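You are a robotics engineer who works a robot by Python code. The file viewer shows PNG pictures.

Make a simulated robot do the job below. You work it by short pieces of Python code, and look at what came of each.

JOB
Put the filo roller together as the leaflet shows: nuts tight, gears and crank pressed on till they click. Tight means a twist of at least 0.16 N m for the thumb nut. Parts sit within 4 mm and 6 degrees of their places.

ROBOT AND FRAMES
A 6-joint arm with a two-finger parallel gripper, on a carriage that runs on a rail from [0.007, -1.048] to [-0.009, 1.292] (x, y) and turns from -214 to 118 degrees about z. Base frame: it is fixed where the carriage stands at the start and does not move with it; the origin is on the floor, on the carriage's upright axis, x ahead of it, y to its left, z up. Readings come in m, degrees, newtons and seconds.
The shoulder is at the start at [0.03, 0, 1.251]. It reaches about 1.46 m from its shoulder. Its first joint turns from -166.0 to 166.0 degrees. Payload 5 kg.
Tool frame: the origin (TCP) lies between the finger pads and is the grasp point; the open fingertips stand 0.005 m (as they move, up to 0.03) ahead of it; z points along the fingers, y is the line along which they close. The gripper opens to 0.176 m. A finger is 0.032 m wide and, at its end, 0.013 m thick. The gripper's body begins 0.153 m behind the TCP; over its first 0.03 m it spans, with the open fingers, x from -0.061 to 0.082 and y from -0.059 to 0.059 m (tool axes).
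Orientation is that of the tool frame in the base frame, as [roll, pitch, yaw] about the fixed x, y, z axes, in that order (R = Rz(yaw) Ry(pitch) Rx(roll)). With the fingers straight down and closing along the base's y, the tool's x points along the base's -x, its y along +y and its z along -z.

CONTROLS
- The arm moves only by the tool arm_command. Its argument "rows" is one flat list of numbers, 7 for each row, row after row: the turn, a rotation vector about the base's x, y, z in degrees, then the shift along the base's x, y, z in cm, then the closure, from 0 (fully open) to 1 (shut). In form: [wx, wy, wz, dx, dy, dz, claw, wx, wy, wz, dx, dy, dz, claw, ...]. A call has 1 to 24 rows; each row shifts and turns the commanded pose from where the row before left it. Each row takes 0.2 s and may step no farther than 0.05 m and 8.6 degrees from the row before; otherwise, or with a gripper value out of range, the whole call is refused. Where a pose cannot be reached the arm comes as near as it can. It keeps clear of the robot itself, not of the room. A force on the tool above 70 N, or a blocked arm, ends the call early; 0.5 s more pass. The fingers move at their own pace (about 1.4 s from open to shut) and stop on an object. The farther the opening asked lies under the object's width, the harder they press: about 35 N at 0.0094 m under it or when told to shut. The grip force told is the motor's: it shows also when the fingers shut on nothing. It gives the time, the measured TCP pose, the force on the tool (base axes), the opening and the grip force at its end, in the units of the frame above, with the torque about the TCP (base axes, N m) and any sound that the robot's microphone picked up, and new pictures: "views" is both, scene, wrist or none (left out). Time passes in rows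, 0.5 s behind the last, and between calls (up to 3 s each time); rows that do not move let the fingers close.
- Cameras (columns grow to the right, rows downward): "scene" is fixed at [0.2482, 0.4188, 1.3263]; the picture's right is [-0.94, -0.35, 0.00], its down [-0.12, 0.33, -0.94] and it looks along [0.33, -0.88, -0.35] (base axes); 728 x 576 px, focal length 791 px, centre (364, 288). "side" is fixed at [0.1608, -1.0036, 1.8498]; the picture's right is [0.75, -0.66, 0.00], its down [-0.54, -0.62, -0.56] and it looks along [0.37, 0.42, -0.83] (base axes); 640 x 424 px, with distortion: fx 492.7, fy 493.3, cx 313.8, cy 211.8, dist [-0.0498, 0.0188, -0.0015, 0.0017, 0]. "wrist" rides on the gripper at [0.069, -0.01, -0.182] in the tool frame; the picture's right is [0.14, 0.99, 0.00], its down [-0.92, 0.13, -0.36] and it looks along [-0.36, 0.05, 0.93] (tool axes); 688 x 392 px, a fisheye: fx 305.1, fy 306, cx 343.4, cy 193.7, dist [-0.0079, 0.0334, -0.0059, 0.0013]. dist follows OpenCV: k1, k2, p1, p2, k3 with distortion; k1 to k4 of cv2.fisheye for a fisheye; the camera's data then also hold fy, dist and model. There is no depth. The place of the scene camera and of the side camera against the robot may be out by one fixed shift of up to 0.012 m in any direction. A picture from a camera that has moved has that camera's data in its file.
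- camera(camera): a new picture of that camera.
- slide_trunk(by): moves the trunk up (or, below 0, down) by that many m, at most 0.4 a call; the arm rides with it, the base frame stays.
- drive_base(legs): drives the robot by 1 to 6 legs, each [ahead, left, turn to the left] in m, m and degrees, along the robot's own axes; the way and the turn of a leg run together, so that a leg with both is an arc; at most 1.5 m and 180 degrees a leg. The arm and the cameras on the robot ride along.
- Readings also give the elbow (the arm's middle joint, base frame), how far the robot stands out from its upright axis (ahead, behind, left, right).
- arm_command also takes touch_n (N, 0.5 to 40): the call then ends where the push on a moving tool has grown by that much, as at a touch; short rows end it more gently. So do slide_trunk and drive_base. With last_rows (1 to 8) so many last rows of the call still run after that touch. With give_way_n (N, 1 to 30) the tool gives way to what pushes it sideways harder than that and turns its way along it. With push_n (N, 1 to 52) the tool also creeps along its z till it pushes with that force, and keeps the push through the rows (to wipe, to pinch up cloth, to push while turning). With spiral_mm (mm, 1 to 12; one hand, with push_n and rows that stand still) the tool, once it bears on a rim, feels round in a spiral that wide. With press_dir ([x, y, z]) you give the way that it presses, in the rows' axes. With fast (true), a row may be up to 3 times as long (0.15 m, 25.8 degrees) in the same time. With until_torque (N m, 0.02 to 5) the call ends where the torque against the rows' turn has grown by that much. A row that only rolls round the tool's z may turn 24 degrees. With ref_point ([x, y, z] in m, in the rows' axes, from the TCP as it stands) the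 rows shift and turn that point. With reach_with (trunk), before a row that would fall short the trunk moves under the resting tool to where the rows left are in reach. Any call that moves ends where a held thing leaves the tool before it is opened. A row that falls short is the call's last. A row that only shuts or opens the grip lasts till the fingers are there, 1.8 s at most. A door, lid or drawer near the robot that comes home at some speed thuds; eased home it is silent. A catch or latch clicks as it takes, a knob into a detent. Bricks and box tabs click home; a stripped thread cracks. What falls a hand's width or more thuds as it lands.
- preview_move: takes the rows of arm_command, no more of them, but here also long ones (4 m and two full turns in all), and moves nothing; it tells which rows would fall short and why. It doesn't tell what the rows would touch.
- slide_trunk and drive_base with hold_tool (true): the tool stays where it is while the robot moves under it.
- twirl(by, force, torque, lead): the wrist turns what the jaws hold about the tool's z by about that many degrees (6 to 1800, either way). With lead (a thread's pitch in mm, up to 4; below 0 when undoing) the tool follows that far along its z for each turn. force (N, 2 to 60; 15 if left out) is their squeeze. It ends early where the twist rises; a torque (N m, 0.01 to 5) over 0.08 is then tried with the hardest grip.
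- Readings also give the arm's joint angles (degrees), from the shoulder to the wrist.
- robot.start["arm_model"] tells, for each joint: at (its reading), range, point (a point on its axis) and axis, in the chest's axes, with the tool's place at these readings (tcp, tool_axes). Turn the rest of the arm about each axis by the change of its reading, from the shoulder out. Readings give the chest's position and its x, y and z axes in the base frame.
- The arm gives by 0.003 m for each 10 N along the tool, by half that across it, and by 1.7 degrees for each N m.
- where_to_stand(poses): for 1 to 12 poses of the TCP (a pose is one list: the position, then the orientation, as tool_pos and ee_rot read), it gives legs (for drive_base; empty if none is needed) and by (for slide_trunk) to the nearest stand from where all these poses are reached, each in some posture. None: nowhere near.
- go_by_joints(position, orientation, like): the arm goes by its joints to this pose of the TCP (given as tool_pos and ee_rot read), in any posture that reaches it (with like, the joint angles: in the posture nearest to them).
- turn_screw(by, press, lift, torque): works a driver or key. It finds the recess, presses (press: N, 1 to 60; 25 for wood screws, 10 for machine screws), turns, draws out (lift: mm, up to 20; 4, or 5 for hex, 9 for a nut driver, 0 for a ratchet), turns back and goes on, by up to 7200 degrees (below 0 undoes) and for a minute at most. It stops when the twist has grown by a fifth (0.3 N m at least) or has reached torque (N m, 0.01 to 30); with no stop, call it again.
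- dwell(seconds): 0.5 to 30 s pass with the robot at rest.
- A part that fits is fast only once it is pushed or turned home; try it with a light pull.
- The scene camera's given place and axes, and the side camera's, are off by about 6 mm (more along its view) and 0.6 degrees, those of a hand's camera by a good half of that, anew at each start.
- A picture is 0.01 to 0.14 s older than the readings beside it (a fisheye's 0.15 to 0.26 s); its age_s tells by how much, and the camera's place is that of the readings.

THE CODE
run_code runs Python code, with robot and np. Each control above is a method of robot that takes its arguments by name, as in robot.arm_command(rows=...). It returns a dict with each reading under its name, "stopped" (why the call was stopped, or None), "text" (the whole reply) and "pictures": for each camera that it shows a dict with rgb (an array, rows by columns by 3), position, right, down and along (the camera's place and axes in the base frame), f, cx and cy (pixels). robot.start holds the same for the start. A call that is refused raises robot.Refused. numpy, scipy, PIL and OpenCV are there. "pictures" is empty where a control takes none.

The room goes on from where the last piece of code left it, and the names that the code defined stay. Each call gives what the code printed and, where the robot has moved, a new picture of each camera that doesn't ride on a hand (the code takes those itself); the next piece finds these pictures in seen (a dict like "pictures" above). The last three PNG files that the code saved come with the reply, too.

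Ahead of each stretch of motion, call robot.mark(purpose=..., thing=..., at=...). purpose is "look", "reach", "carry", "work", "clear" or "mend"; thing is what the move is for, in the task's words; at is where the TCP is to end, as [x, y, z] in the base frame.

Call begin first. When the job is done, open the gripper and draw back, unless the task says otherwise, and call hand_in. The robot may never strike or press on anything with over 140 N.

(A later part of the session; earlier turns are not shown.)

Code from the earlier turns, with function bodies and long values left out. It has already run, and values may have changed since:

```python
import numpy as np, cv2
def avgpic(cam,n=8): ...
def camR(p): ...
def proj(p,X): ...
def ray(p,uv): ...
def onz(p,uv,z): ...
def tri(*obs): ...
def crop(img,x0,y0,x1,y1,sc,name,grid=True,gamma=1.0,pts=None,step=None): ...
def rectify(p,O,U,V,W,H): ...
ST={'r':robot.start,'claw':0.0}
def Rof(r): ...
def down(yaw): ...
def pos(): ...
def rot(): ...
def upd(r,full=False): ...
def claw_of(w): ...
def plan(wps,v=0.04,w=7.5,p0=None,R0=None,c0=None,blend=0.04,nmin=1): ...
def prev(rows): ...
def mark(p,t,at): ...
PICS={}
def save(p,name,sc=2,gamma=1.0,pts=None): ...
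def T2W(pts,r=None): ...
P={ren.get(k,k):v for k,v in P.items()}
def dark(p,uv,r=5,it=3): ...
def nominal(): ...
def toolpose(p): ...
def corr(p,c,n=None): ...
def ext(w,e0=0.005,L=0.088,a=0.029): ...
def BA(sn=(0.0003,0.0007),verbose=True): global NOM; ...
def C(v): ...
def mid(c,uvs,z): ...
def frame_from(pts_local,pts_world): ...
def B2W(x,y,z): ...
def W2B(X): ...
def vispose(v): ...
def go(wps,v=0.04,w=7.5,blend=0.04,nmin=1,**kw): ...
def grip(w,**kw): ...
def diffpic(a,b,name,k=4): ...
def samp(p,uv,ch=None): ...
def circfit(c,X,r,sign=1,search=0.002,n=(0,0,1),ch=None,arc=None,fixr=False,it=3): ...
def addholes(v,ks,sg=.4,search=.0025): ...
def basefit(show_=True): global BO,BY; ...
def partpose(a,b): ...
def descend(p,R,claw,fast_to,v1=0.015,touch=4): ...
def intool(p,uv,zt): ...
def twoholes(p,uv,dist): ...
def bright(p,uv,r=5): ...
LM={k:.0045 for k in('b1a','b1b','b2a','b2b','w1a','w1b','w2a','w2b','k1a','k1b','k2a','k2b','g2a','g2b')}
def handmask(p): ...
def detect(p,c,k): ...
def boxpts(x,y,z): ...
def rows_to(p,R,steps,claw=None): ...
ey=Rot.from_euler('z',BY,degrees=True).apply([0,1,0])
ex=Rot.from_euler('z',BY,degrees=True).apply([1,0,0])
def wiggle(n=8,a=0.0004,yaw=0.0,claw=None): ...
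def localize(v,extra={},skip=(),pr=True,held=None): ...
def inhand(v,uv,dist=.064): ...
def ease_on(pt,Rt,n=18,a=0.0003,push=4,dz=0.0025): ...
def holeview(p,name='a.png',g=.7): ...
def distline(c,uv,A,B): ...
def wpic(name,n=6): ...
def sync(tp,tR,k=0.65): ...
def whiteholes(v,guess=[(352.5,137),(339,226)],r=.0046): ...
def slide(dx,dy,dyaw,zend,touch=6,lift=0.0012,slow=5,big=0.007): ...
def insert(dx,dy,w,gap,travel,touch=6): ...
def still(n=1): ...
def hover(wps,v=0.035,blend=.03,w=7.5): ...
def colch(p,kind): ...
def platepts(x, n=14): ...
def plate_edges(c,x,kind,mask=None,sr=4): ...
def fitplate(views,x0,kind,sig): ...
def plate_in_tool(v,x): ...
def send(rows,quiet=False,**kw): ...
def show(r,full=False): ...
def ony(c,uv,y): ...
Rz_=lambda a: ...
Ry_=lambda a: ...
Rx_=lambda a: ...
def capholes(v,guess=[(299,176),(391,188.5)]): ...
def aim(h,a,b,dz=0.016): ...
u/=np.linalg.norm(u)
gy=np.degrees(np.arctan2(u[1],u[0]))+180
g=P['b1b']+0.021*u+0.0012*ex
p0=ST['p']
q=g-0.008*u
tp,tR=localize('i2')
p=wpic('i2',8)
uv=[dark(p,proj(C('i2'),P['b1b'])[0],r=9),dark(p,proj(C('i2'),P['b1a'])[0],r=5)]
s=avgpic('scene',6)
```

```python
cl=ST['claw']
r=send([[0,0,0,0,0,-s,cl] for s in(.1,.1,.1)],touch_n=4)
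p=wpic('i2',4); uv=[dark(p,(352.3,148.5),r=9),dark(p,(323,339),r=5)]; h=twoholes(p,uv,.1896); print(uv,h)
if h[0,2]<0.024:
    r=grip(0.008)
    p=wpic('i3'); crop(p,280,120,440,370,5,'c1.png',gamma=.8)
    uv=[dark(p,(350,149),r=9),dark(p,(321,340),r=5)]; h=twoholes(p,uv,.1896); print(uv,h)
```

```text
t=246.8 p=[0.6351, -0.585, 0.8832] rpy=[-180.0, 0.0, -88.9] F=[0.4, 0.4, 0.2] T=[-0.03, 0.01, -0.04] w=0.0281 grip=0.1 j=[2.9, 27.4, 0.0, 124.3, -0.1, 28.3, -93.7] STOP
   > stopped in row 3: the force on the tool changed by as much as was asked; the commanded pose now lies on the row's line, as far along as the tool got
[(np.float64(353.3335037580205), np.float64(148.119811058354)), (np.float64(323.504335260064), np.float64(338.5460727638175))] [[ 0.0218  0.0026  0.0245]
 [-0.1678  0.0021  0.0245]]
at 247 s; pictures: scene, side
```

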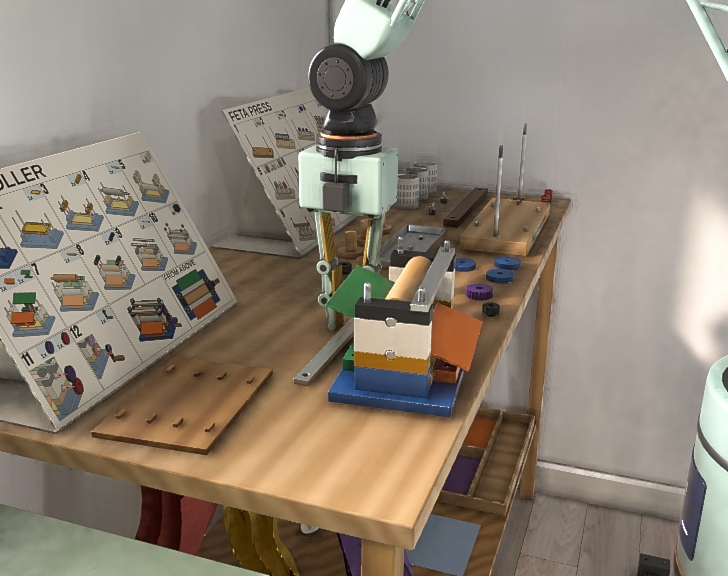

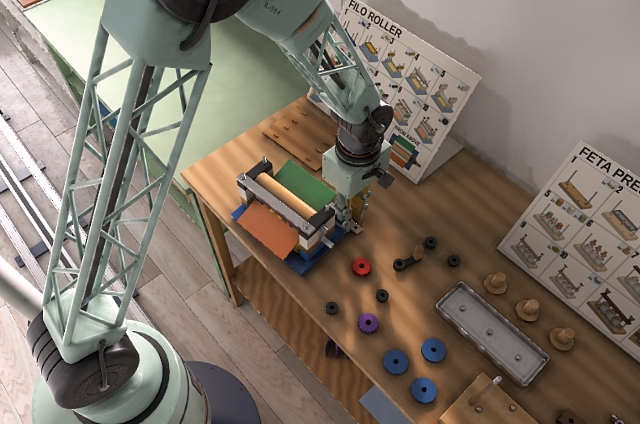

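```python
p=PICS['h2']; print('first bar before grip',twoholes(p,[dark(p,(365.6,41.2),r=10),dark(p,(329.3,284.9),r=7)],.1896))
cl=claw_of(0.024)
r=send([[0,0,0,0,0,0,cl]]+[[0,0,0,0,0,-s,cl] for s in(.1,.1,.1)],touch_n=4)
p=wpic('i2',4); uv=[dark(p,(352.3,148.5),r=9),dark(p,(323,339),r=5)]; h=twoholes(p,uv,.1896); print(uv,h)
if h[0,2]<0.0236:
    r=grip(0.008)
    p=wpic('i3'); crop(p,280,120,440,370,5,'c1.png',gamma=.8)
    uv=[dark(p,(350,149),r=9),dark(p,(321,340),r=5)]; h=twoholes(p,uv,.1896); print(uv,h)
```

```text
first bar before grip [[ 0.0944  0.0001  0.0223]
 [-0.0952 -0.0004  0.0223]]
t=248.3 p=[0.6341, -0.5862, 0.8792] rpy=[179.9, 0.0, -88.9] F=[1.1, 0.6, 0.9] T=[0.02, 0.07, 0.0] w=0.0239 grip=0.0 j=[2.9, 27.6, 0.0, 124.4, -0.1, 28.0, -93.7] 
[(np.float64(352.05009527812933), np.float64(149.06127769086348)), (np.float64(322.7090989992349), np.float64(340.30185879805344))] [[ 0.0216  0.0017  0.0223]
 [-0.168   0.0015  0.0223]]
t=248.8 p=[0.6339, -0.5862, 0.8791] rpy=[179.9, 0.0, -88.9] F=[-0.6, -0.2, 0.2] T=[0.03, 0.01, 0.02] w=0.0201 grip=34.0 j=[2.9, 27.7, 0.0, 124.4, -0.1, 28.0, -93.8] 
   > mean force: [0.66, 0.06, 0.38]
[(np.float64(349.17713858853153), np.float64(148.90235359735888)), (np.float64(321.5364643468252), np.float64(340.6300098377731))] [[ 0.0215 -0.0003  0.0217]
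 [-0.1681  0.0004  0.0217]]
at 249 s; pictures: scene, side, c1.png
```

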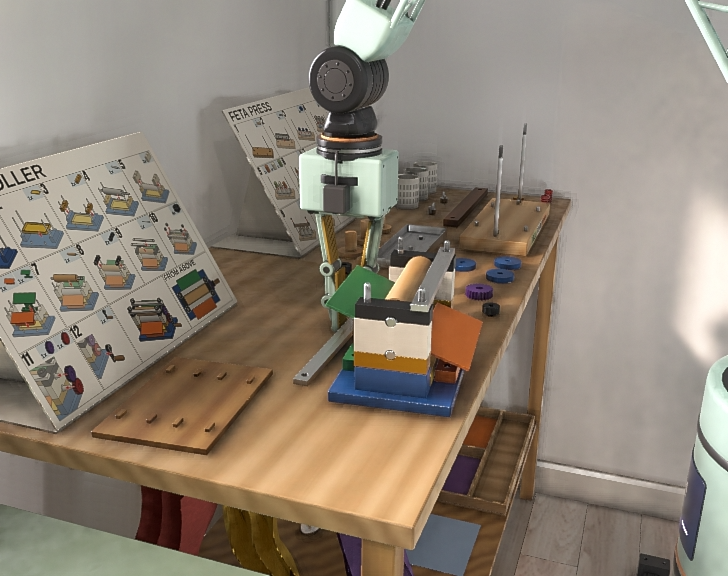

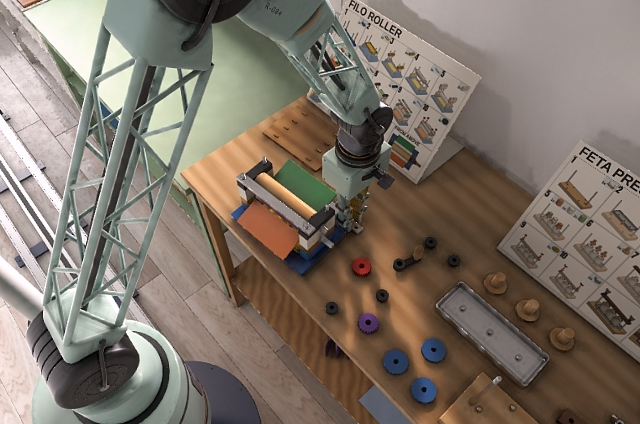

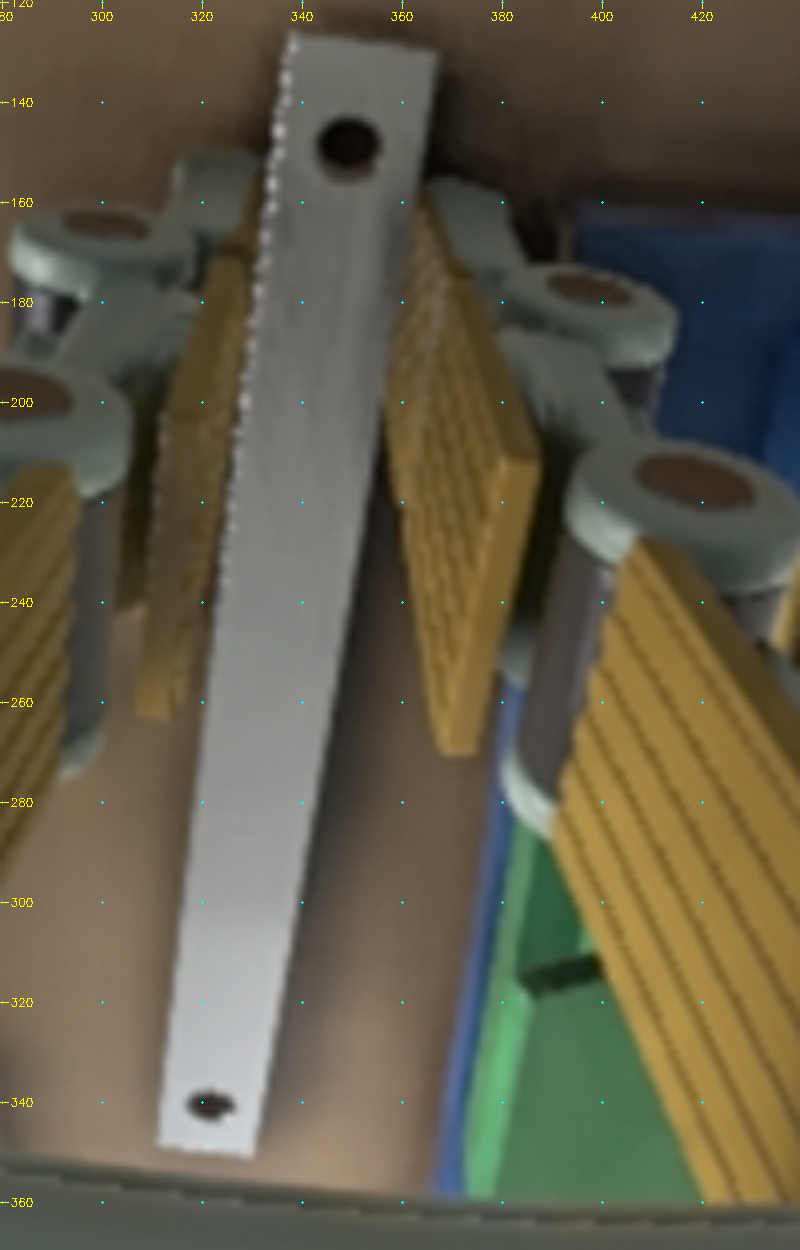

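```python
LM.pop('b1a');LM.pop('b1b'); uv0=uv
mark('carry','tie bar',[0.556,-0.564,1.008])
ST['p']=pos()+[0.001,0,0]
r=hover([(ST['p']+[0.004,0,0.016],None,None)],v=0.008)
p=wpic('i4'); uv=[dark(p,(349,149),r=9),dark(p,(321.5,340),r=5)]; print(uv0,uv); crop(p,280,120,440,370,5,'c1.png',gamma=.8)
```

```text
t=250.1 p=[0.6383, -0.5851, 0.895] rpy=[179.9, -0.1, -88.9] F=[0.1, 0.6, -1.2] T=[0.0, 0.0, -0.01] w=0.0201 grip=34.5 j=[2.8, 26.6, 0.0, 123.3, -0.3, 30.1, -93.4] 
[(np.float64(349.17713858853153), np.float64(148.90235359735888)), (np.float64(321.5364643468252), np.float64(340.6300098377731))] [(np.float64(349.36763269607565), np.float64(148.38586779063615)), (np.float64(321.4535835166228), np.float64(340.68379402329396))]
at 250 s; pictures: scene, side, c1.png
```

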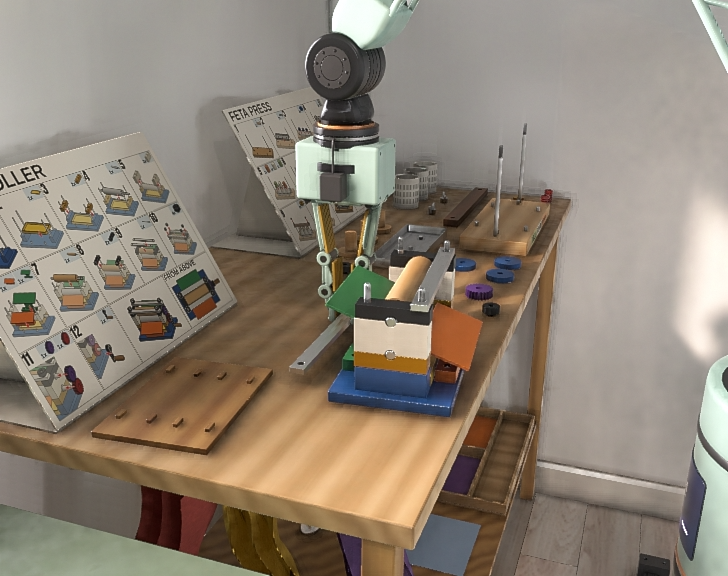

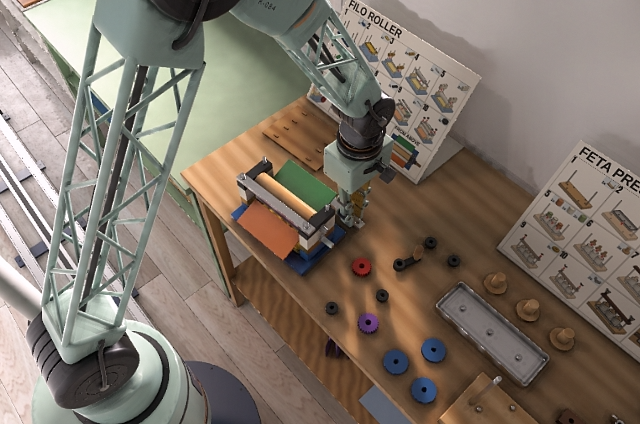

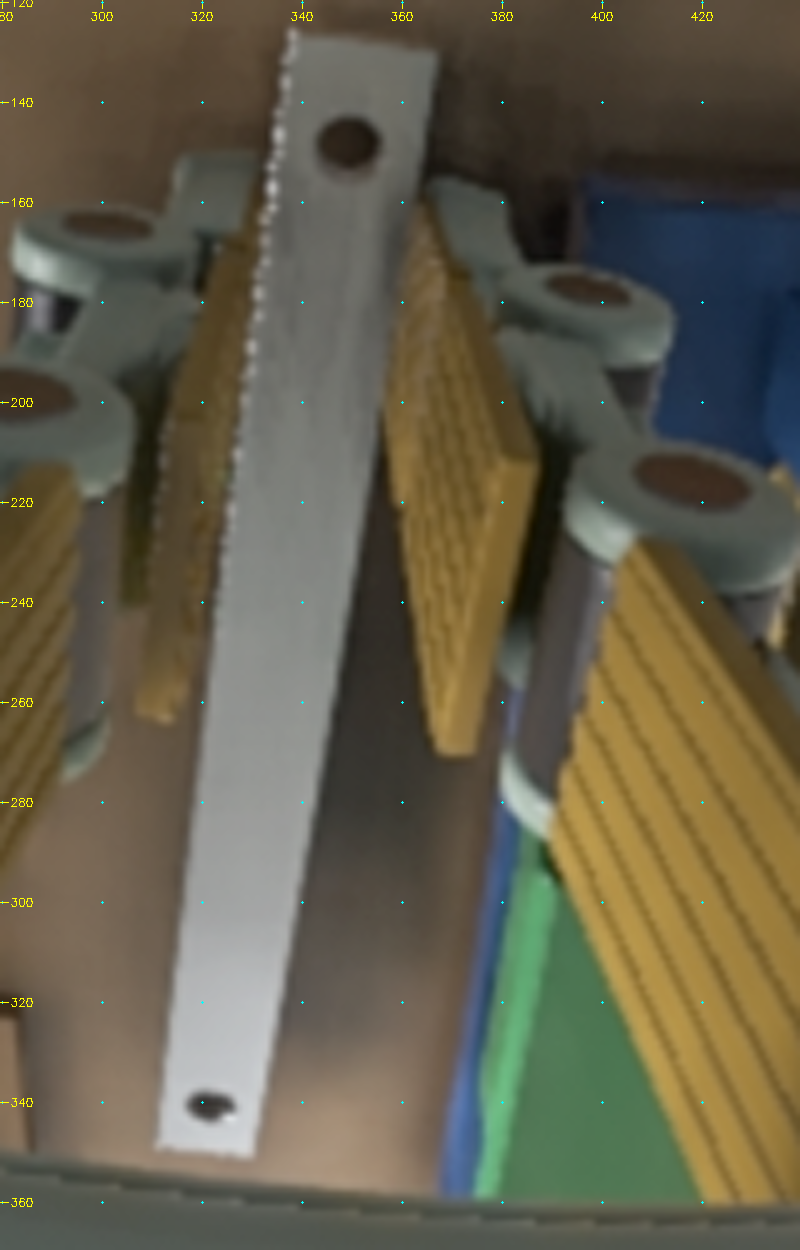

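```python
h=twoholes(p,[(349.3,149.2),(321.6,340.6)],.1896); print(h)
pt,R1=aim(h,P['sC'],P['sA'],dz=.006); print(pt,R1.as_euler('xyz',degrees=True))
stop=pt+0.018*ex; stop[2]=1.037
p0=ST['p']
r=hover([(np.array([p0[0]+.008,p0[1],1.01]),None,None),(np.array([0.622,-0.572,1.048]),None,None),(stop,R1,None)],v=0.03,blend=.025)
BAR=boxpts((-.19,.04),(-.011,.011),(.022,.03))
p=wpic('i5'); tp,tR=localize('i5',held=BAR); pr=proj(C('i5'),np.array([P[k] for k in('sA','sB','sC','sD')])); print(pr)
save(p,'i5.png',gamma=.8,pts=pr)
crop(p,330,115,480,185,9,'c1.png',gamma=.8,pts=[pr[2],pr[3],uv[0]])
crop(p,305,310,415,362,12,'c2.png',gamma=.8,pts=[pr[0],pr[1],uv[1]])
```

```text
[[ 0.0213 -0.0002  0.022 ]
 [-0.1683  0.0004  0.022 ]]
[ 0.5572 -0.564   1.0283] [-180.        0.      -84.0473]
t=252.5 p=[0.573, -0.5614, 1.0375] rpy=[180.0, 0.1, -84.1] F=[0.2, -0.6, -1.1] T=[-0.06, 0.01, 0.05] w=0.0201 grip=34.2 j=[0.7, 12.2, 0.0, 123.8, 0.1, 43.9, -96.4] 
i5 lm 2 rms 0.41 {} n [-0.1 -0.2 -0.4 -0.  -0.2 -0.3]
   tcp [ 0.5756 -0.562   1.0374] base [ 0.0511 -0.0735  1.0374] rpy [-179.87    0.05  -84.14] vis-est mm [0.5 0.1 0.4] [ 0.06 -0.13 -0.09]
[[340.7335 331.4759]
 [400.9842 335.4374]
 [373.9548 147.8406]
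 [454.3154 160.5446]]
at 253 s; pictures: scene, side, i5.png, c1.png, c2.png
```

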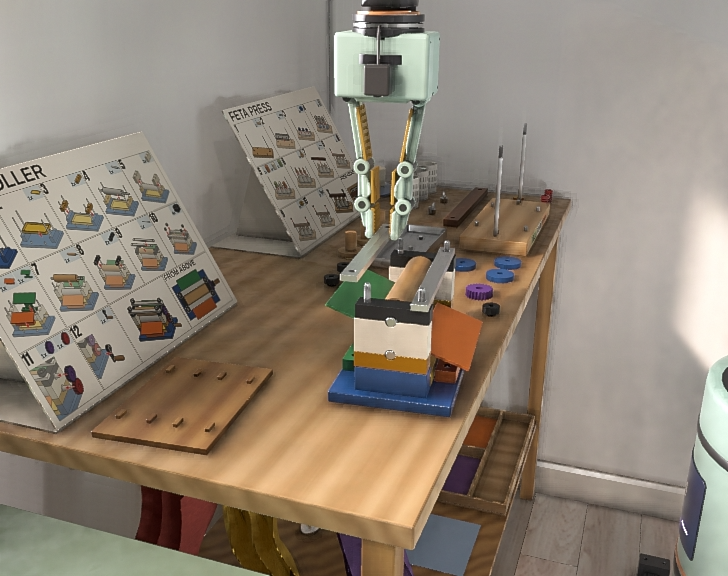

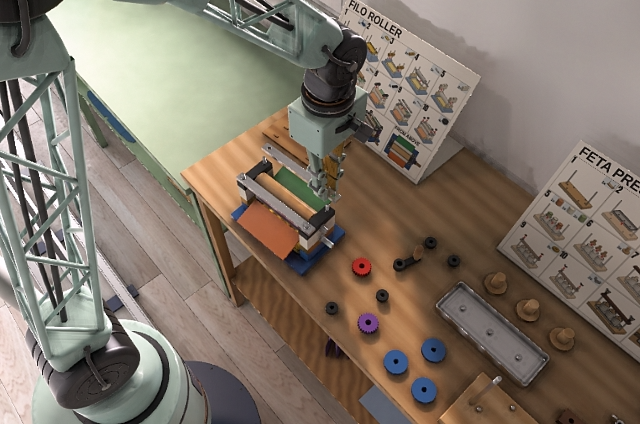

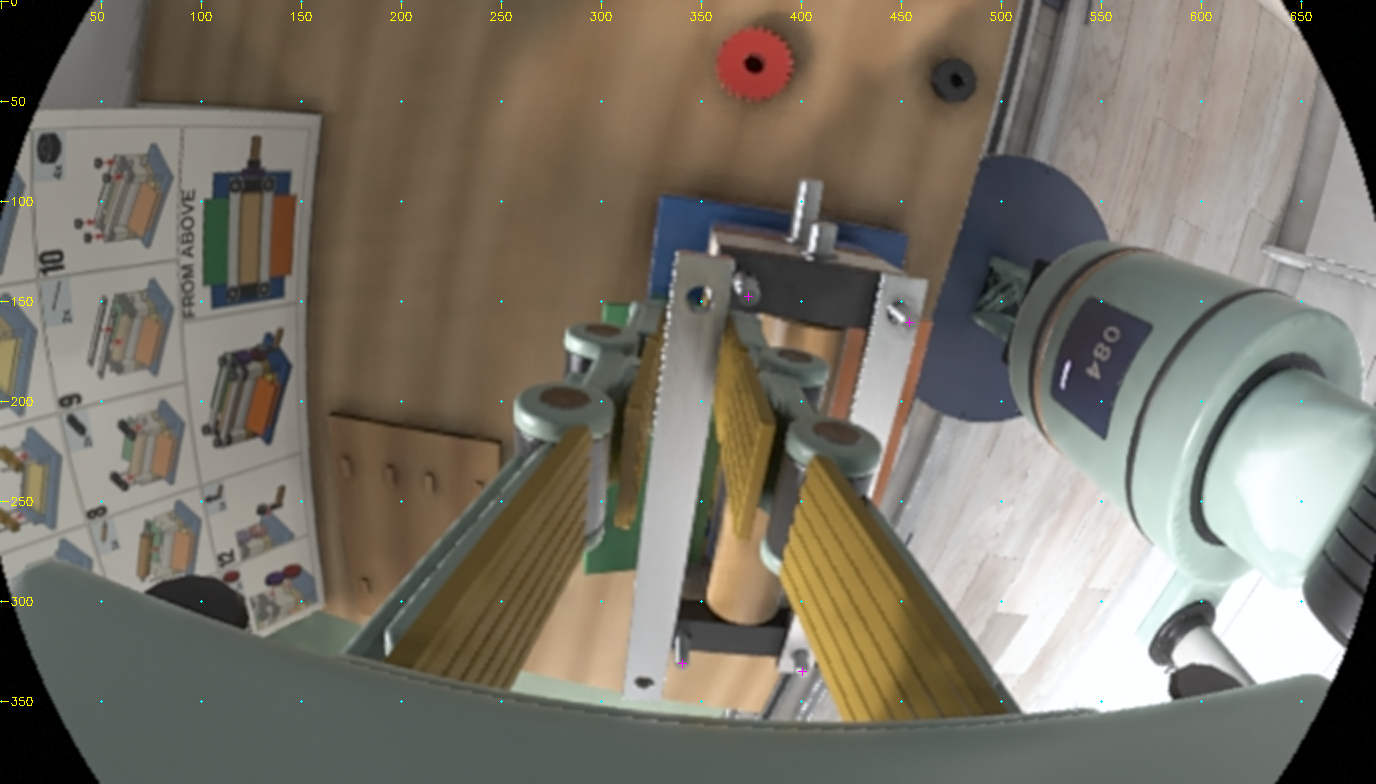

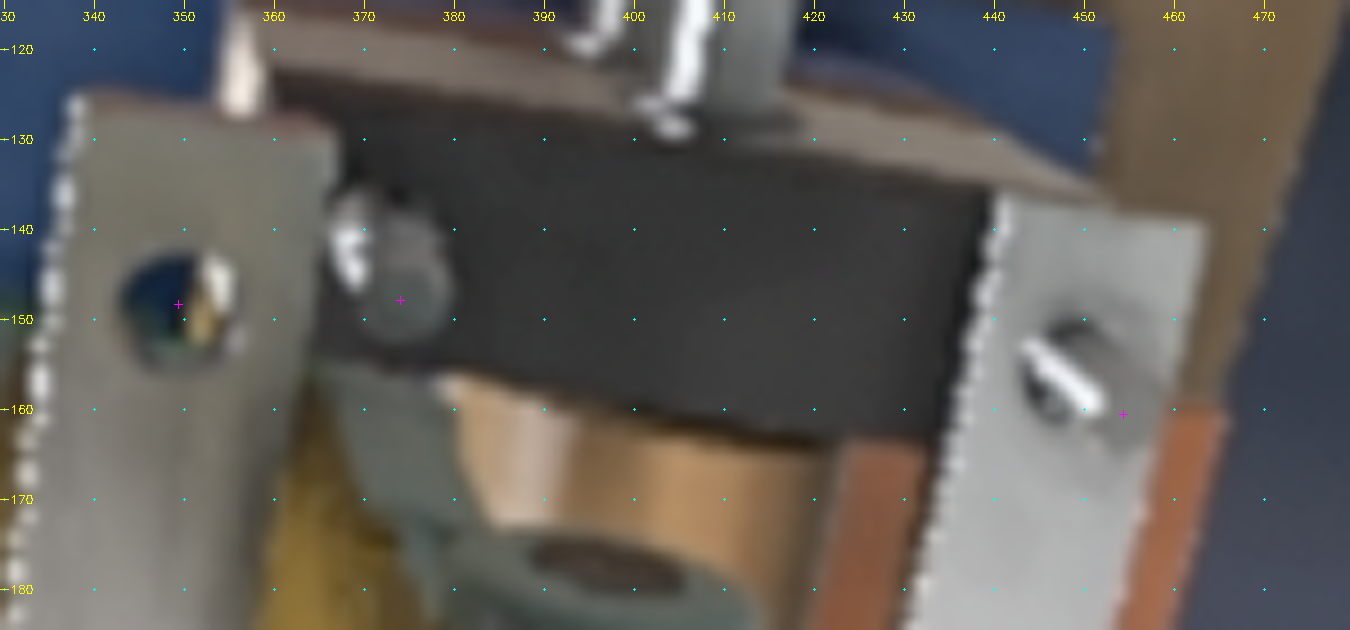

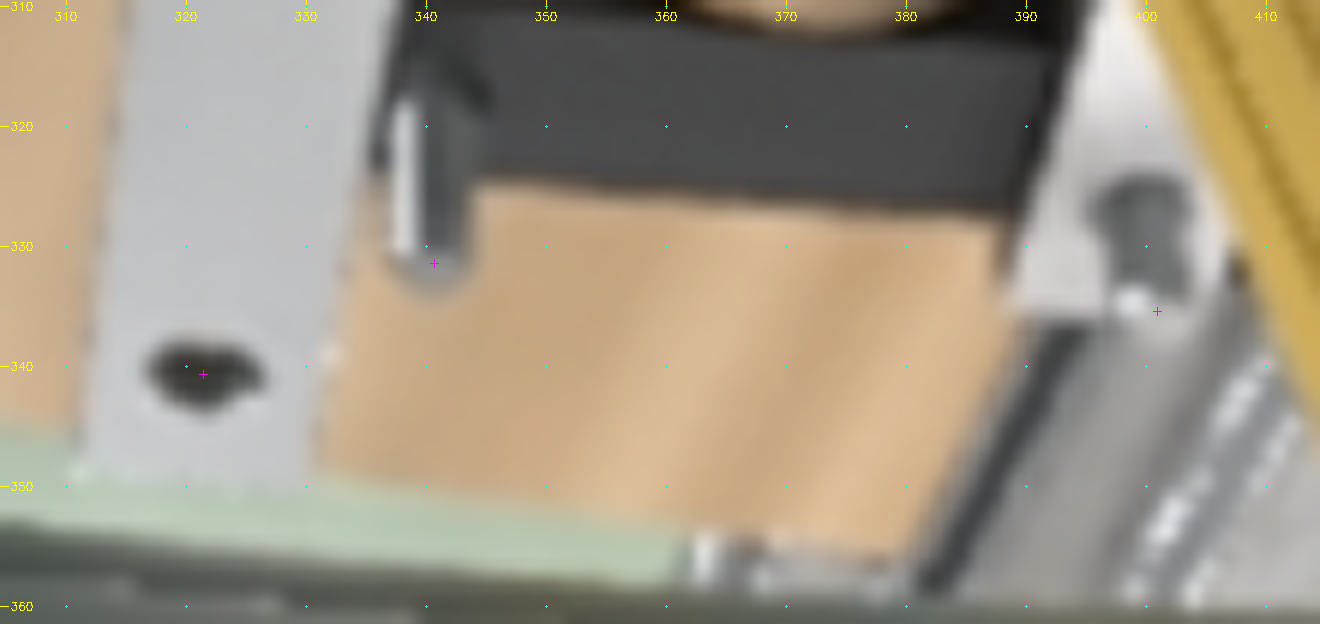

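```python
uv=[(349.5,149.3),(321.6,340.7)]; h=twoholes(p,uv,.1896); print(h)
tp,tR=localize('i5',extra={'sC':(374.7,148.6,.2),'sD':(454.6,160.6,.4),'sB':(401.2,335.6,.4),'sA':(340.7,332.0,.2)},held=BAR)
print(twoholes(p,[(374.7,148.6),(340.7,332.0)],.1896), tR.inv().apply(np.array([P['sC'],P['sA']])-tp))
ST['p']=tp.copy(); ST['R']=tR
pt,R1=aim(h,P['sC'],P['sA'],dz=.006); print(pt,R1.as_euler('xyz',degrees=True))
r=hover([(pt+[0,0,.004]+.0008*ex,R1,None)],v=0.01)
p=wpic('i6'); tp,tR=localize('i6',held=BAR); pr=proj(C('i6'),np.array([P[k] for k in('sA','sB','sC','sD')])); print(pr)
crop(p,325,115,465,185,9,'c1.png',gamma=.8,pts=[pr[2],pr[3],uv[0]])
crop(p,305,310,405,362,12,'c2.png',gamma=.8,pts=[pr[0],pr[1],uv[1]])
```

```text
[[ 0.0212 -0.0001  0.0219]
 [-0.1684  0.0004  0.0219]]
i5 lm 6 rms 0.34 {} n [ 0.5 -0.5 -0.9  0.2  0.8  0.4]
   tcp [ 0.5759 -0.5623  1.0369] base [ 0.0514 -0.0738  1.0369] rpy [-179.92    0.07  -84.1 ] vis-est mm [ 0.9 -0.2 -0.1] [ 0.08 -0.07 -0.05]
[[ 0.021   0.019   0.0368]
 [-0.1686  0.0193  0.0368]] [[ 0.0211  0.0187  0.0366]
 [-0.1685  0.0195  0.0368]]
[ 0.5573 -0.5641  1.0281] [-179.9223    0.0721  -84.0077]
t=253.9 p=[0.5565, -0.5632, 1.032] rpy=[-179.9, 0.1, -84.1] F=[0.7, -0.5, -1.1] T=[-0.06, -0.02, 0.04] w=0.0201 grip=34.4 j=[1.0, 11.2, 0.0, 126.2, 0.1, 42.5, -96.6] 
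i6 lm 2 rms 0.29 {} n [ 0.6  0.4 -0.3  0.5 -0.7 -0.4]
   tcp [ 0.5576 -0.5633  1.0314] base [ 0.0331 -0.0728  1.0314] rpy [-179.95    0.07  -84.16] vis-est mm [-0.4  0.7 -0.7] [-0.    0.03 -0.16]
[[323.0711 333.4417]
 [385.2156 338.324 ]
 [349.9506 145.3463]
 [435.2574 158.0559]]
at 254 s; pictures: scene, side, c1.png, c2.png
```

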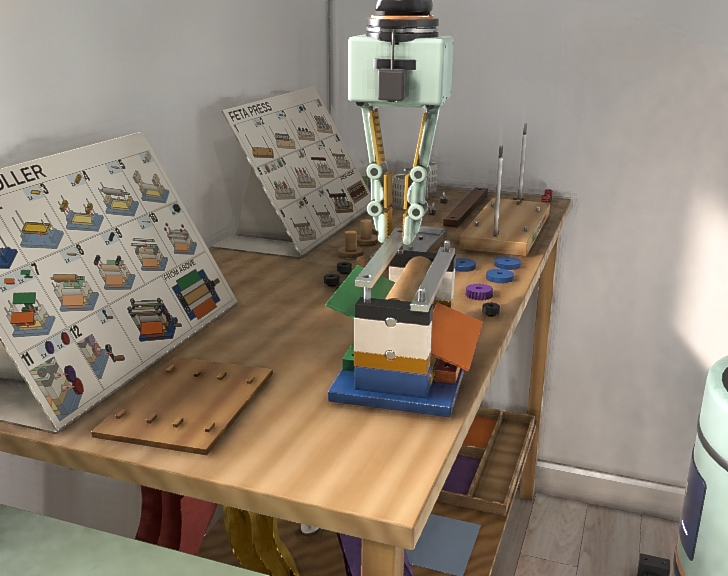

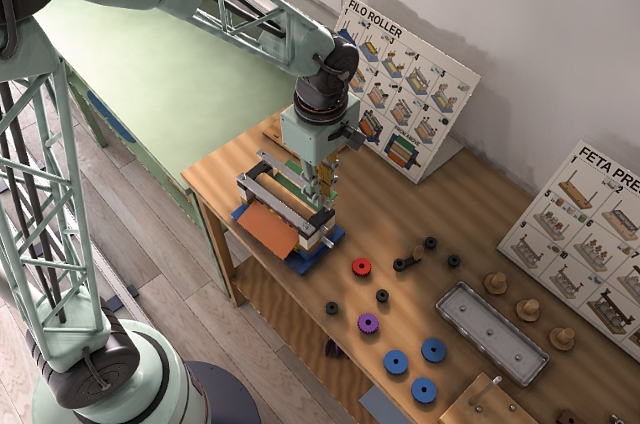

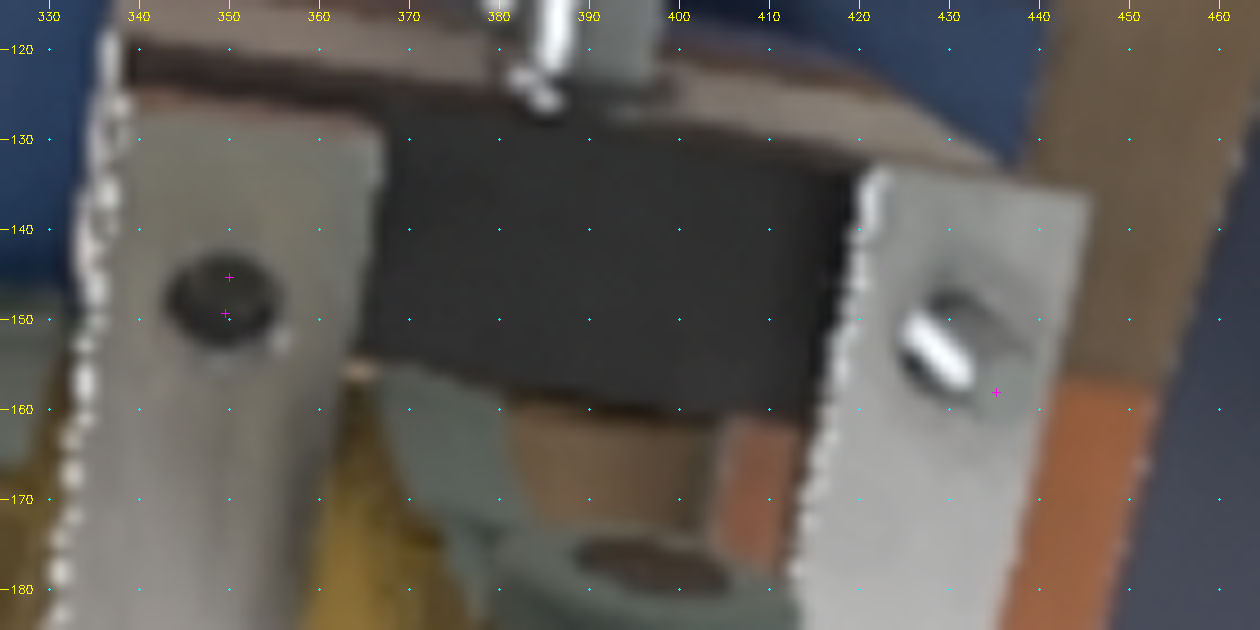

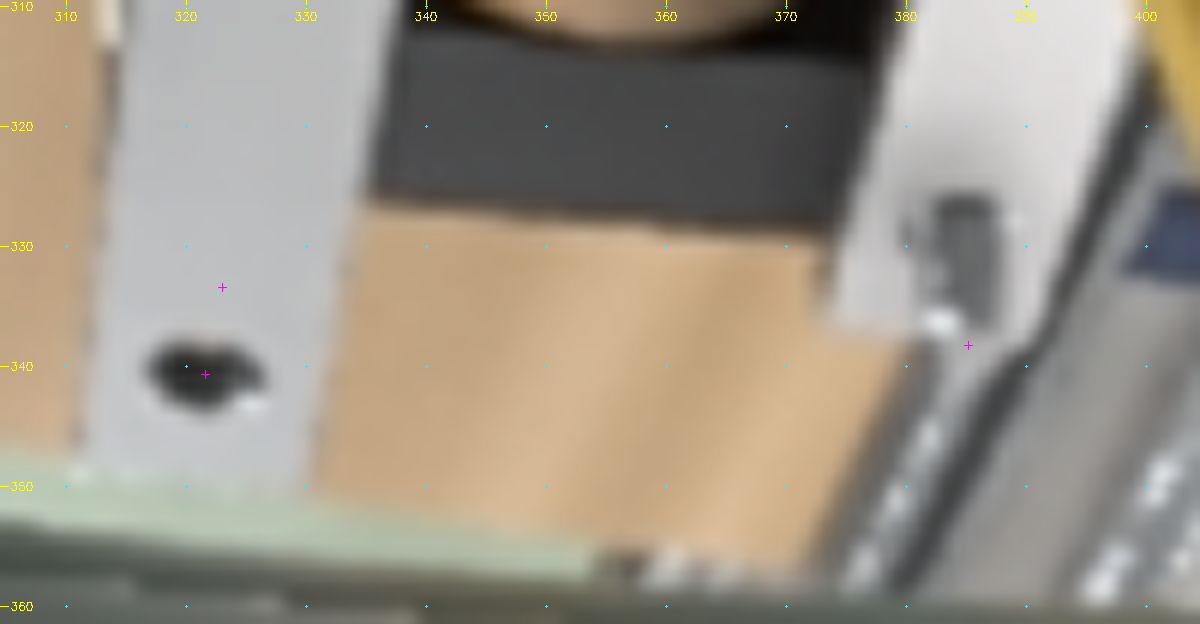

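```python
tp,tR=localize('i6',extra={'sC':(350.4,146.0,.5),'sD':(435.6,157.9,.3),'sB':(385.4,337.6,.3)},held=BAR)
hb=tp+tR.apply(h+[0,0,.006]); e=np.array([P['sC'],P['sA']])-hb; eb=np.c_[e@ex,e@ey,e[:,2]]; print(eb*1000)
dyaw=np.degrees((eb[0,0]-eb[1,0])/.19); print(dyaw)
dx=eb[0,0]+(eb[1,0]-eb[0,0])*0.0212/0.19
r=insert(dx,eb[:,1].mean()*.7,(0,0,dyaw),-eb[:,2].mean(),0.0217,touch=3.5)
p=wpic('i7'); tp,tR=localize('i7',held=BAR); pr=proj(C('i7'),np.array([P[k] for k in('sA','sB','sC','sD')])); print(pr)
crop(p,325,115,465,185,9,'c1.png',gamma=.8,pts=[pr[2],pr[3],uv[0]])
crop(p,305,310,405,362,12,'c2.png',gamma=.8,pts=[pr[0],pr[1],uv[1]])
```

```text
i6 lm 5 rms 0.3 {} n [ 1.1  0.2  0.3  1.5  0.  -0.6]
   tcp [ 0.558  -0.5633  1.032 ] base [ 0.0335 -0.0729  1.032 ] rpy [-179.99    0.14  -84.18] vis-est mm [-0.1  0.7 -0.1] [ 0.06  0.08 -0.17]
[[-0.7147 -0.7034 -3.7861]
 [-1.2773 -0.7026 -4.2358]]
0.16968264738039165
t=257.7 p=[0.5567, -0.5645, 1.0094] rpy=[-179.9, 0.0, -84.1] F=[-0.4, 0.5, 0.1] T=[-0.08, -0.01, 0.0] w=0.0201 grip=34.2 j=[1.0, 12.7, 0.0, 127.6, 0.0, 39.6, -96.5] STOP
   > stopped in row 16: the force on the tool changed by as much as was asked; the commanded pose now lies on the row's line, as far along as the tool got
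i7 lm 2 rms 0.41 {} n [ 0.3  0.7 -0.6  0.7 -0.6 -0.5]
   tcp [ 0.5569 -0.5638  1.0099] base [ 0.0323 -0.0733  1.0099] rpy [179.96   0.05 -84.12] vis-est mm [0.2 0.7 0.5] [ 0.03  0.14 -0.02]
[[320.8833 349.7979]
 [386.3573 354.4964]
 [349.2388 153.2295]
 [442.7107 166.966 ]]
at 258 s; pictures: scene, side, c1.png, c2.png
```

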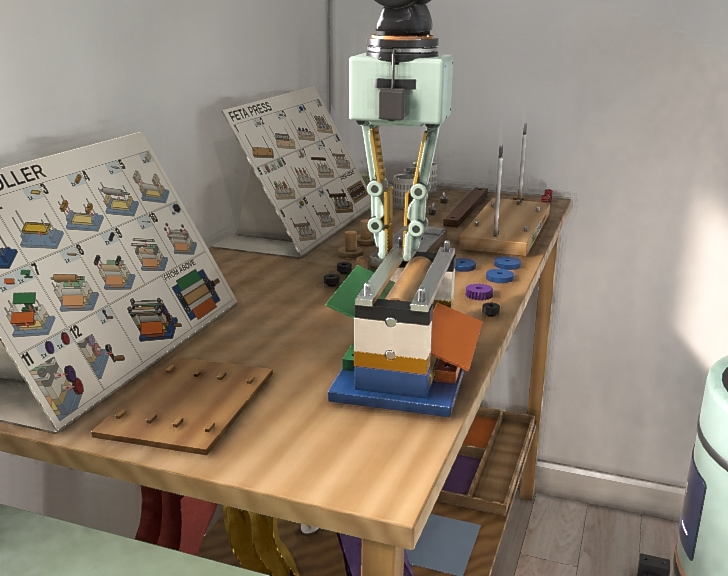

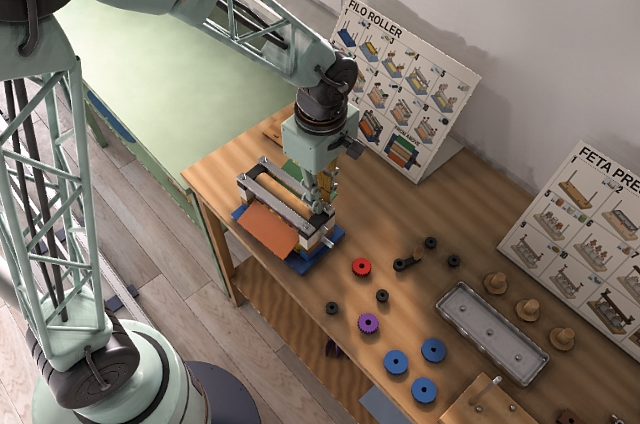

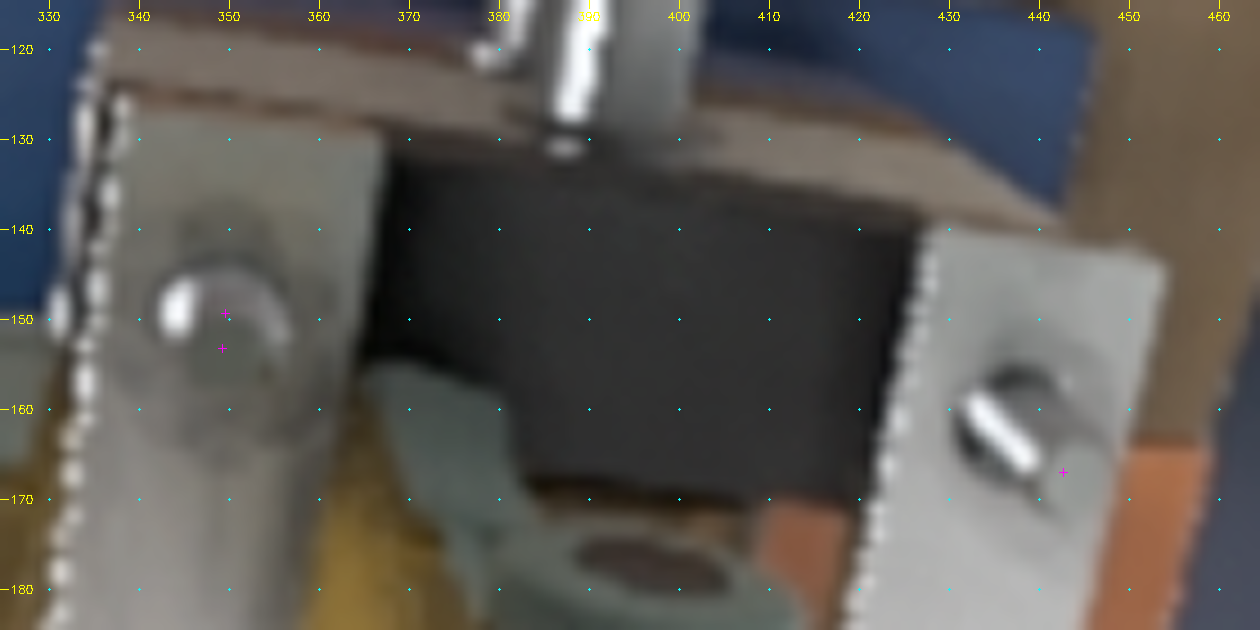

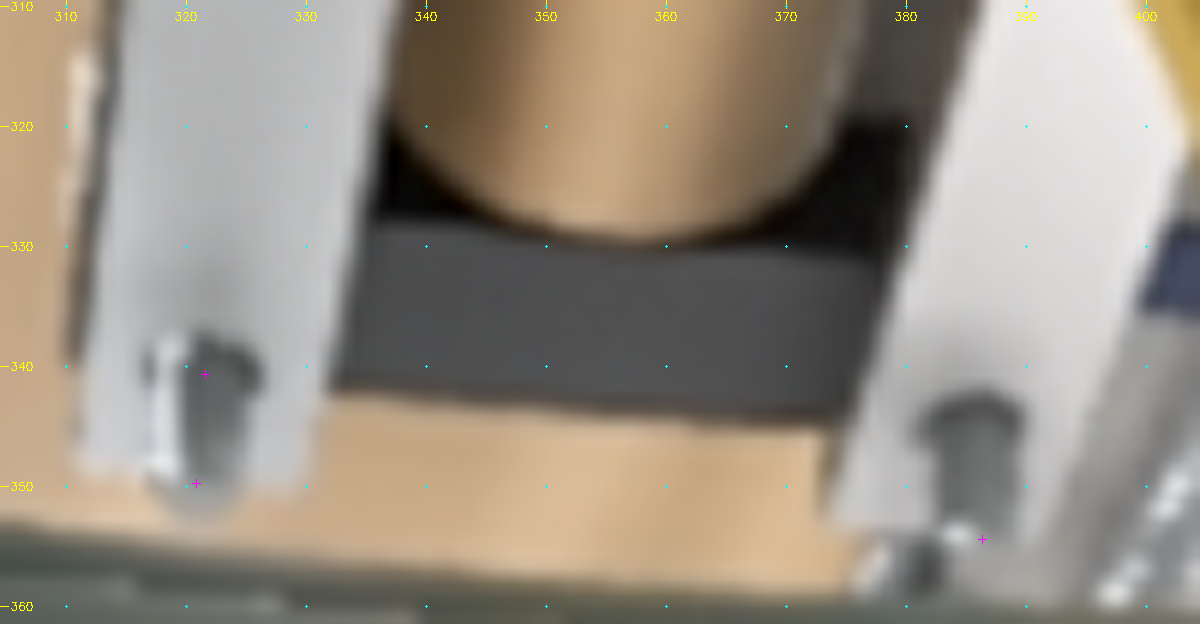

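```python
sync(tp,tR)
mark('clear','tie bar',[0.557,-0.564,1.04])
grip(0.030)
p=wpic('i8'); crop(p,305,115,465,362,5,'c1.png',gamma=.8)
a=PICS['i1']['rgb'][45:95,548:598]; b=PICS['h1']['rgb'][55:105,593:643]; c_=PICS['g7']['rgb'][18:68,421:471]
s=avgpic('scene',8); d=s['rgb'][285:335,467:517]
crop(np.hstack([a,b,c_,d]),0,0,200,50,7,'c2.png',gamma=.5,grid=False)
crop(PICS['i5'],10,55,100,135,12,'c3.png',gamma=.8,grid=False)
```

```text
t=258.5 p=[0.5567, -0.5645, 1.0094] rpy=[-179.9, 0.0, -84.1] F=[0.0, 0.0, -0.1] T=[0.0, 0.01, 0.0] w=0.0295 grip=0.2 j=[1.0, 12.8, 0.0, 127.6, 0.0, 39.5, -96.6] 
   > mean force: [-0.03, 0.16, -0.14]
at 259 s; pictures: scene, side, c1.png, c2.png, c3.png
```

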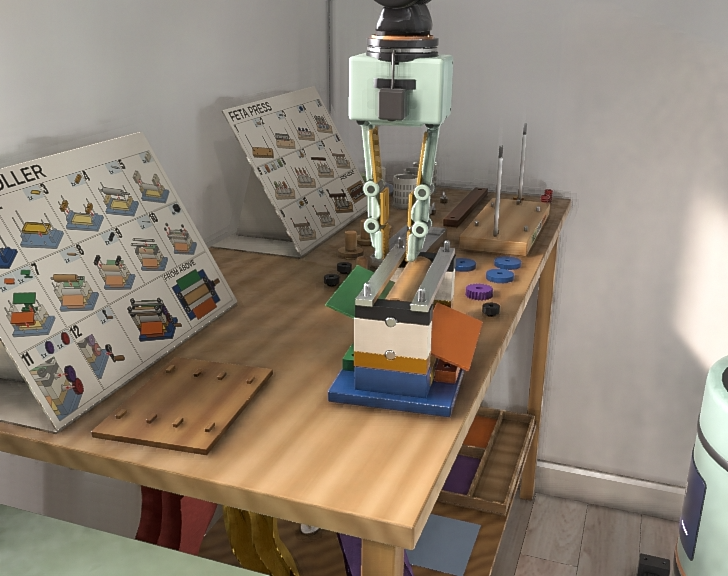

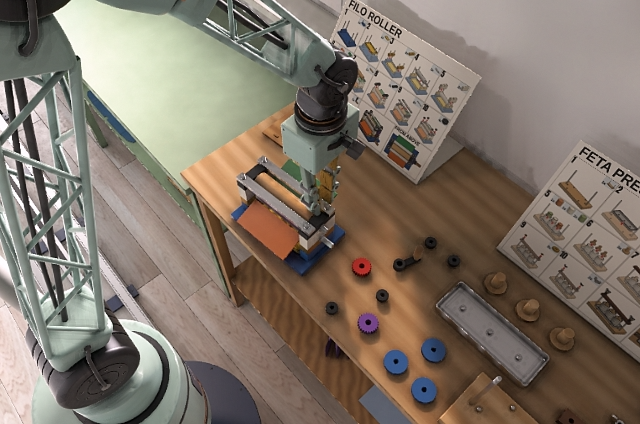

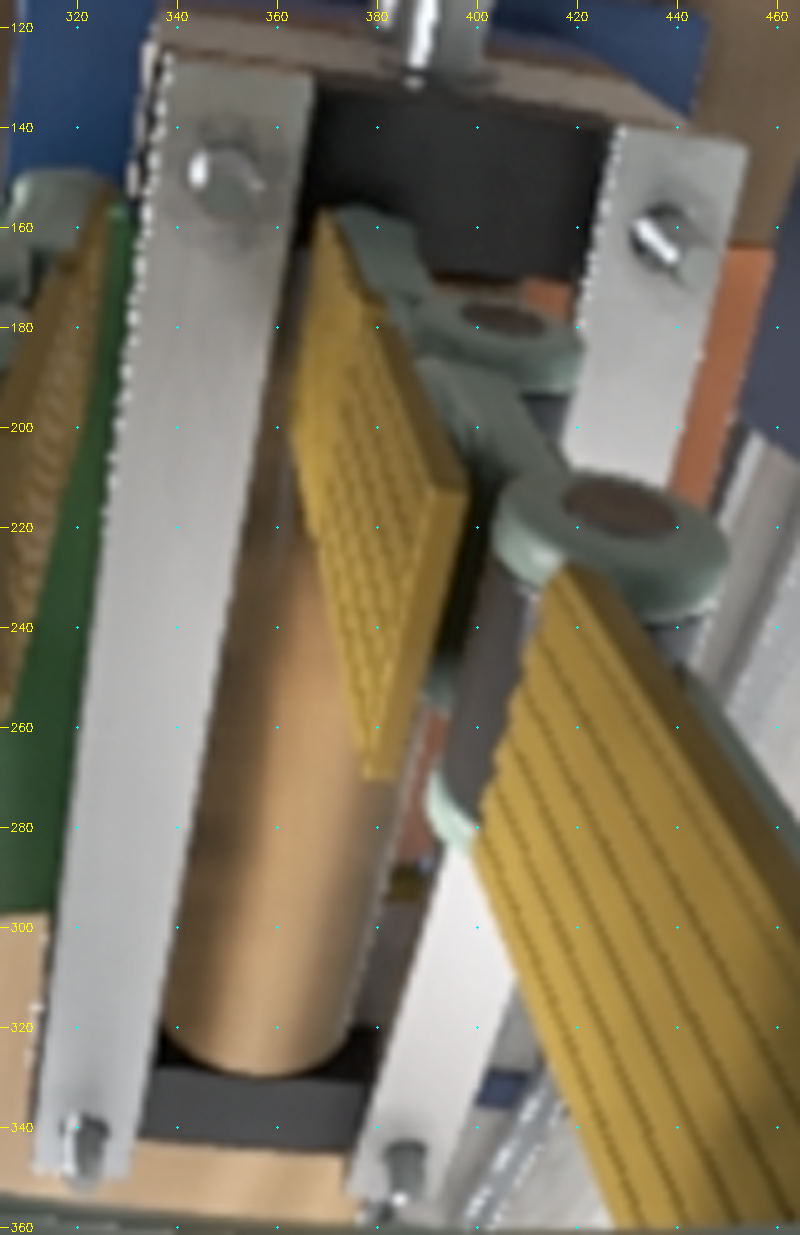

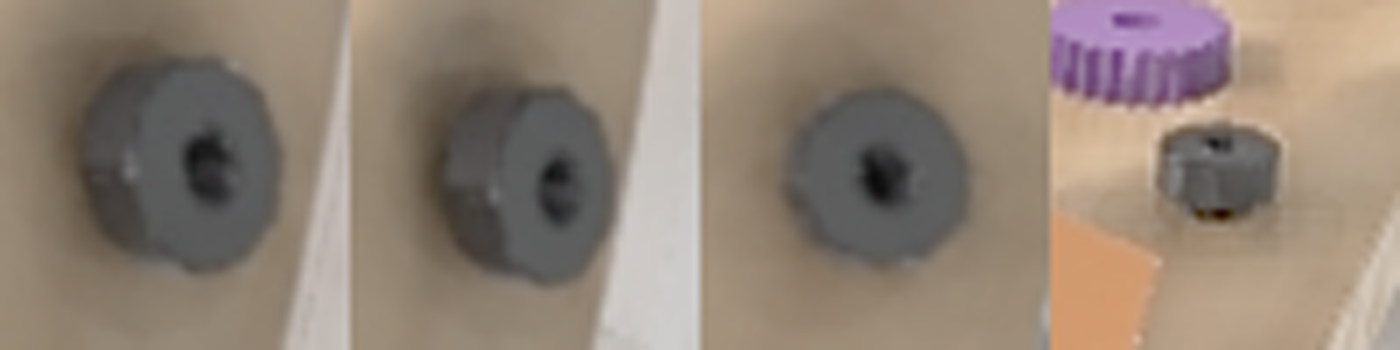

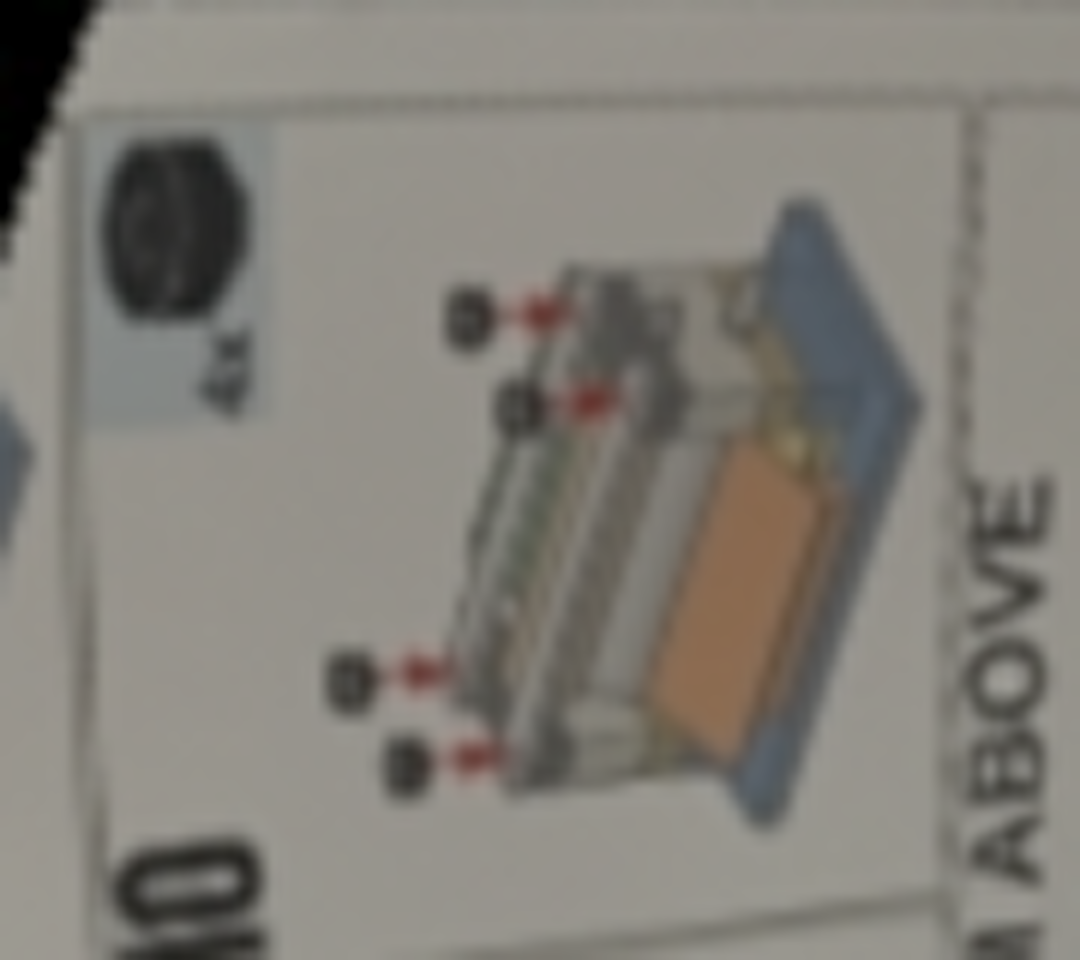

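```python
tp,tR=localize('i8',extra={'sA':(321.0,350.2,.3),'sB':(386.4,355,.4),'sC':(349.8,153.5,.3),'sD':(443.0,166.6,.4)})
c=C('i8')
print('far ends',ony(c,[(310.8,348.8),(330.0,350.6),(373.6,352.8)],0.1068))
print('far holes',ony(c,[(321.6,340.7),(385.4,345.0)],0.0948))
print('far cap edge',ony(c,[(335,342.6),(370,344.8)],0.107))
s=avgpic('scene',10); crop(s,345,270,445,335,14,'c1.png',gamma=.8)
s2=avgpic('side',10); crop(s2,290,190,350,250,16,'c2.png',gamma=.8)
```

```text
i8 lm 6 rms 0.28 {} n [ 0.6  0.9 -0.7 -0.3 -0.2 -0.3]
   tcp [ 0.5571 -0.5638  1.0096] base [ 0.0325 -0.0733  1.0096] rpy [179.94  -0.01 -84.11] vis-est mm [ 0.2  0.  -0.3] [-0.05  0.07  0.01]
far ends [[ 0.0425  0.1068  0.9903]
 [ 0.0232  0.1068  0.99  ]
 [-0.0216  0.1068  0.9886]]
far holes [[ 0.0328  0.0948  0.9879]
 [-0.0315  0.0948  0.9872]]
far cap edge [[ 0.0183  0.107   0.9782]
 [-0.0186  0.107   0.9775]]
at 259 s; pictures: c1.png, c2.png
```

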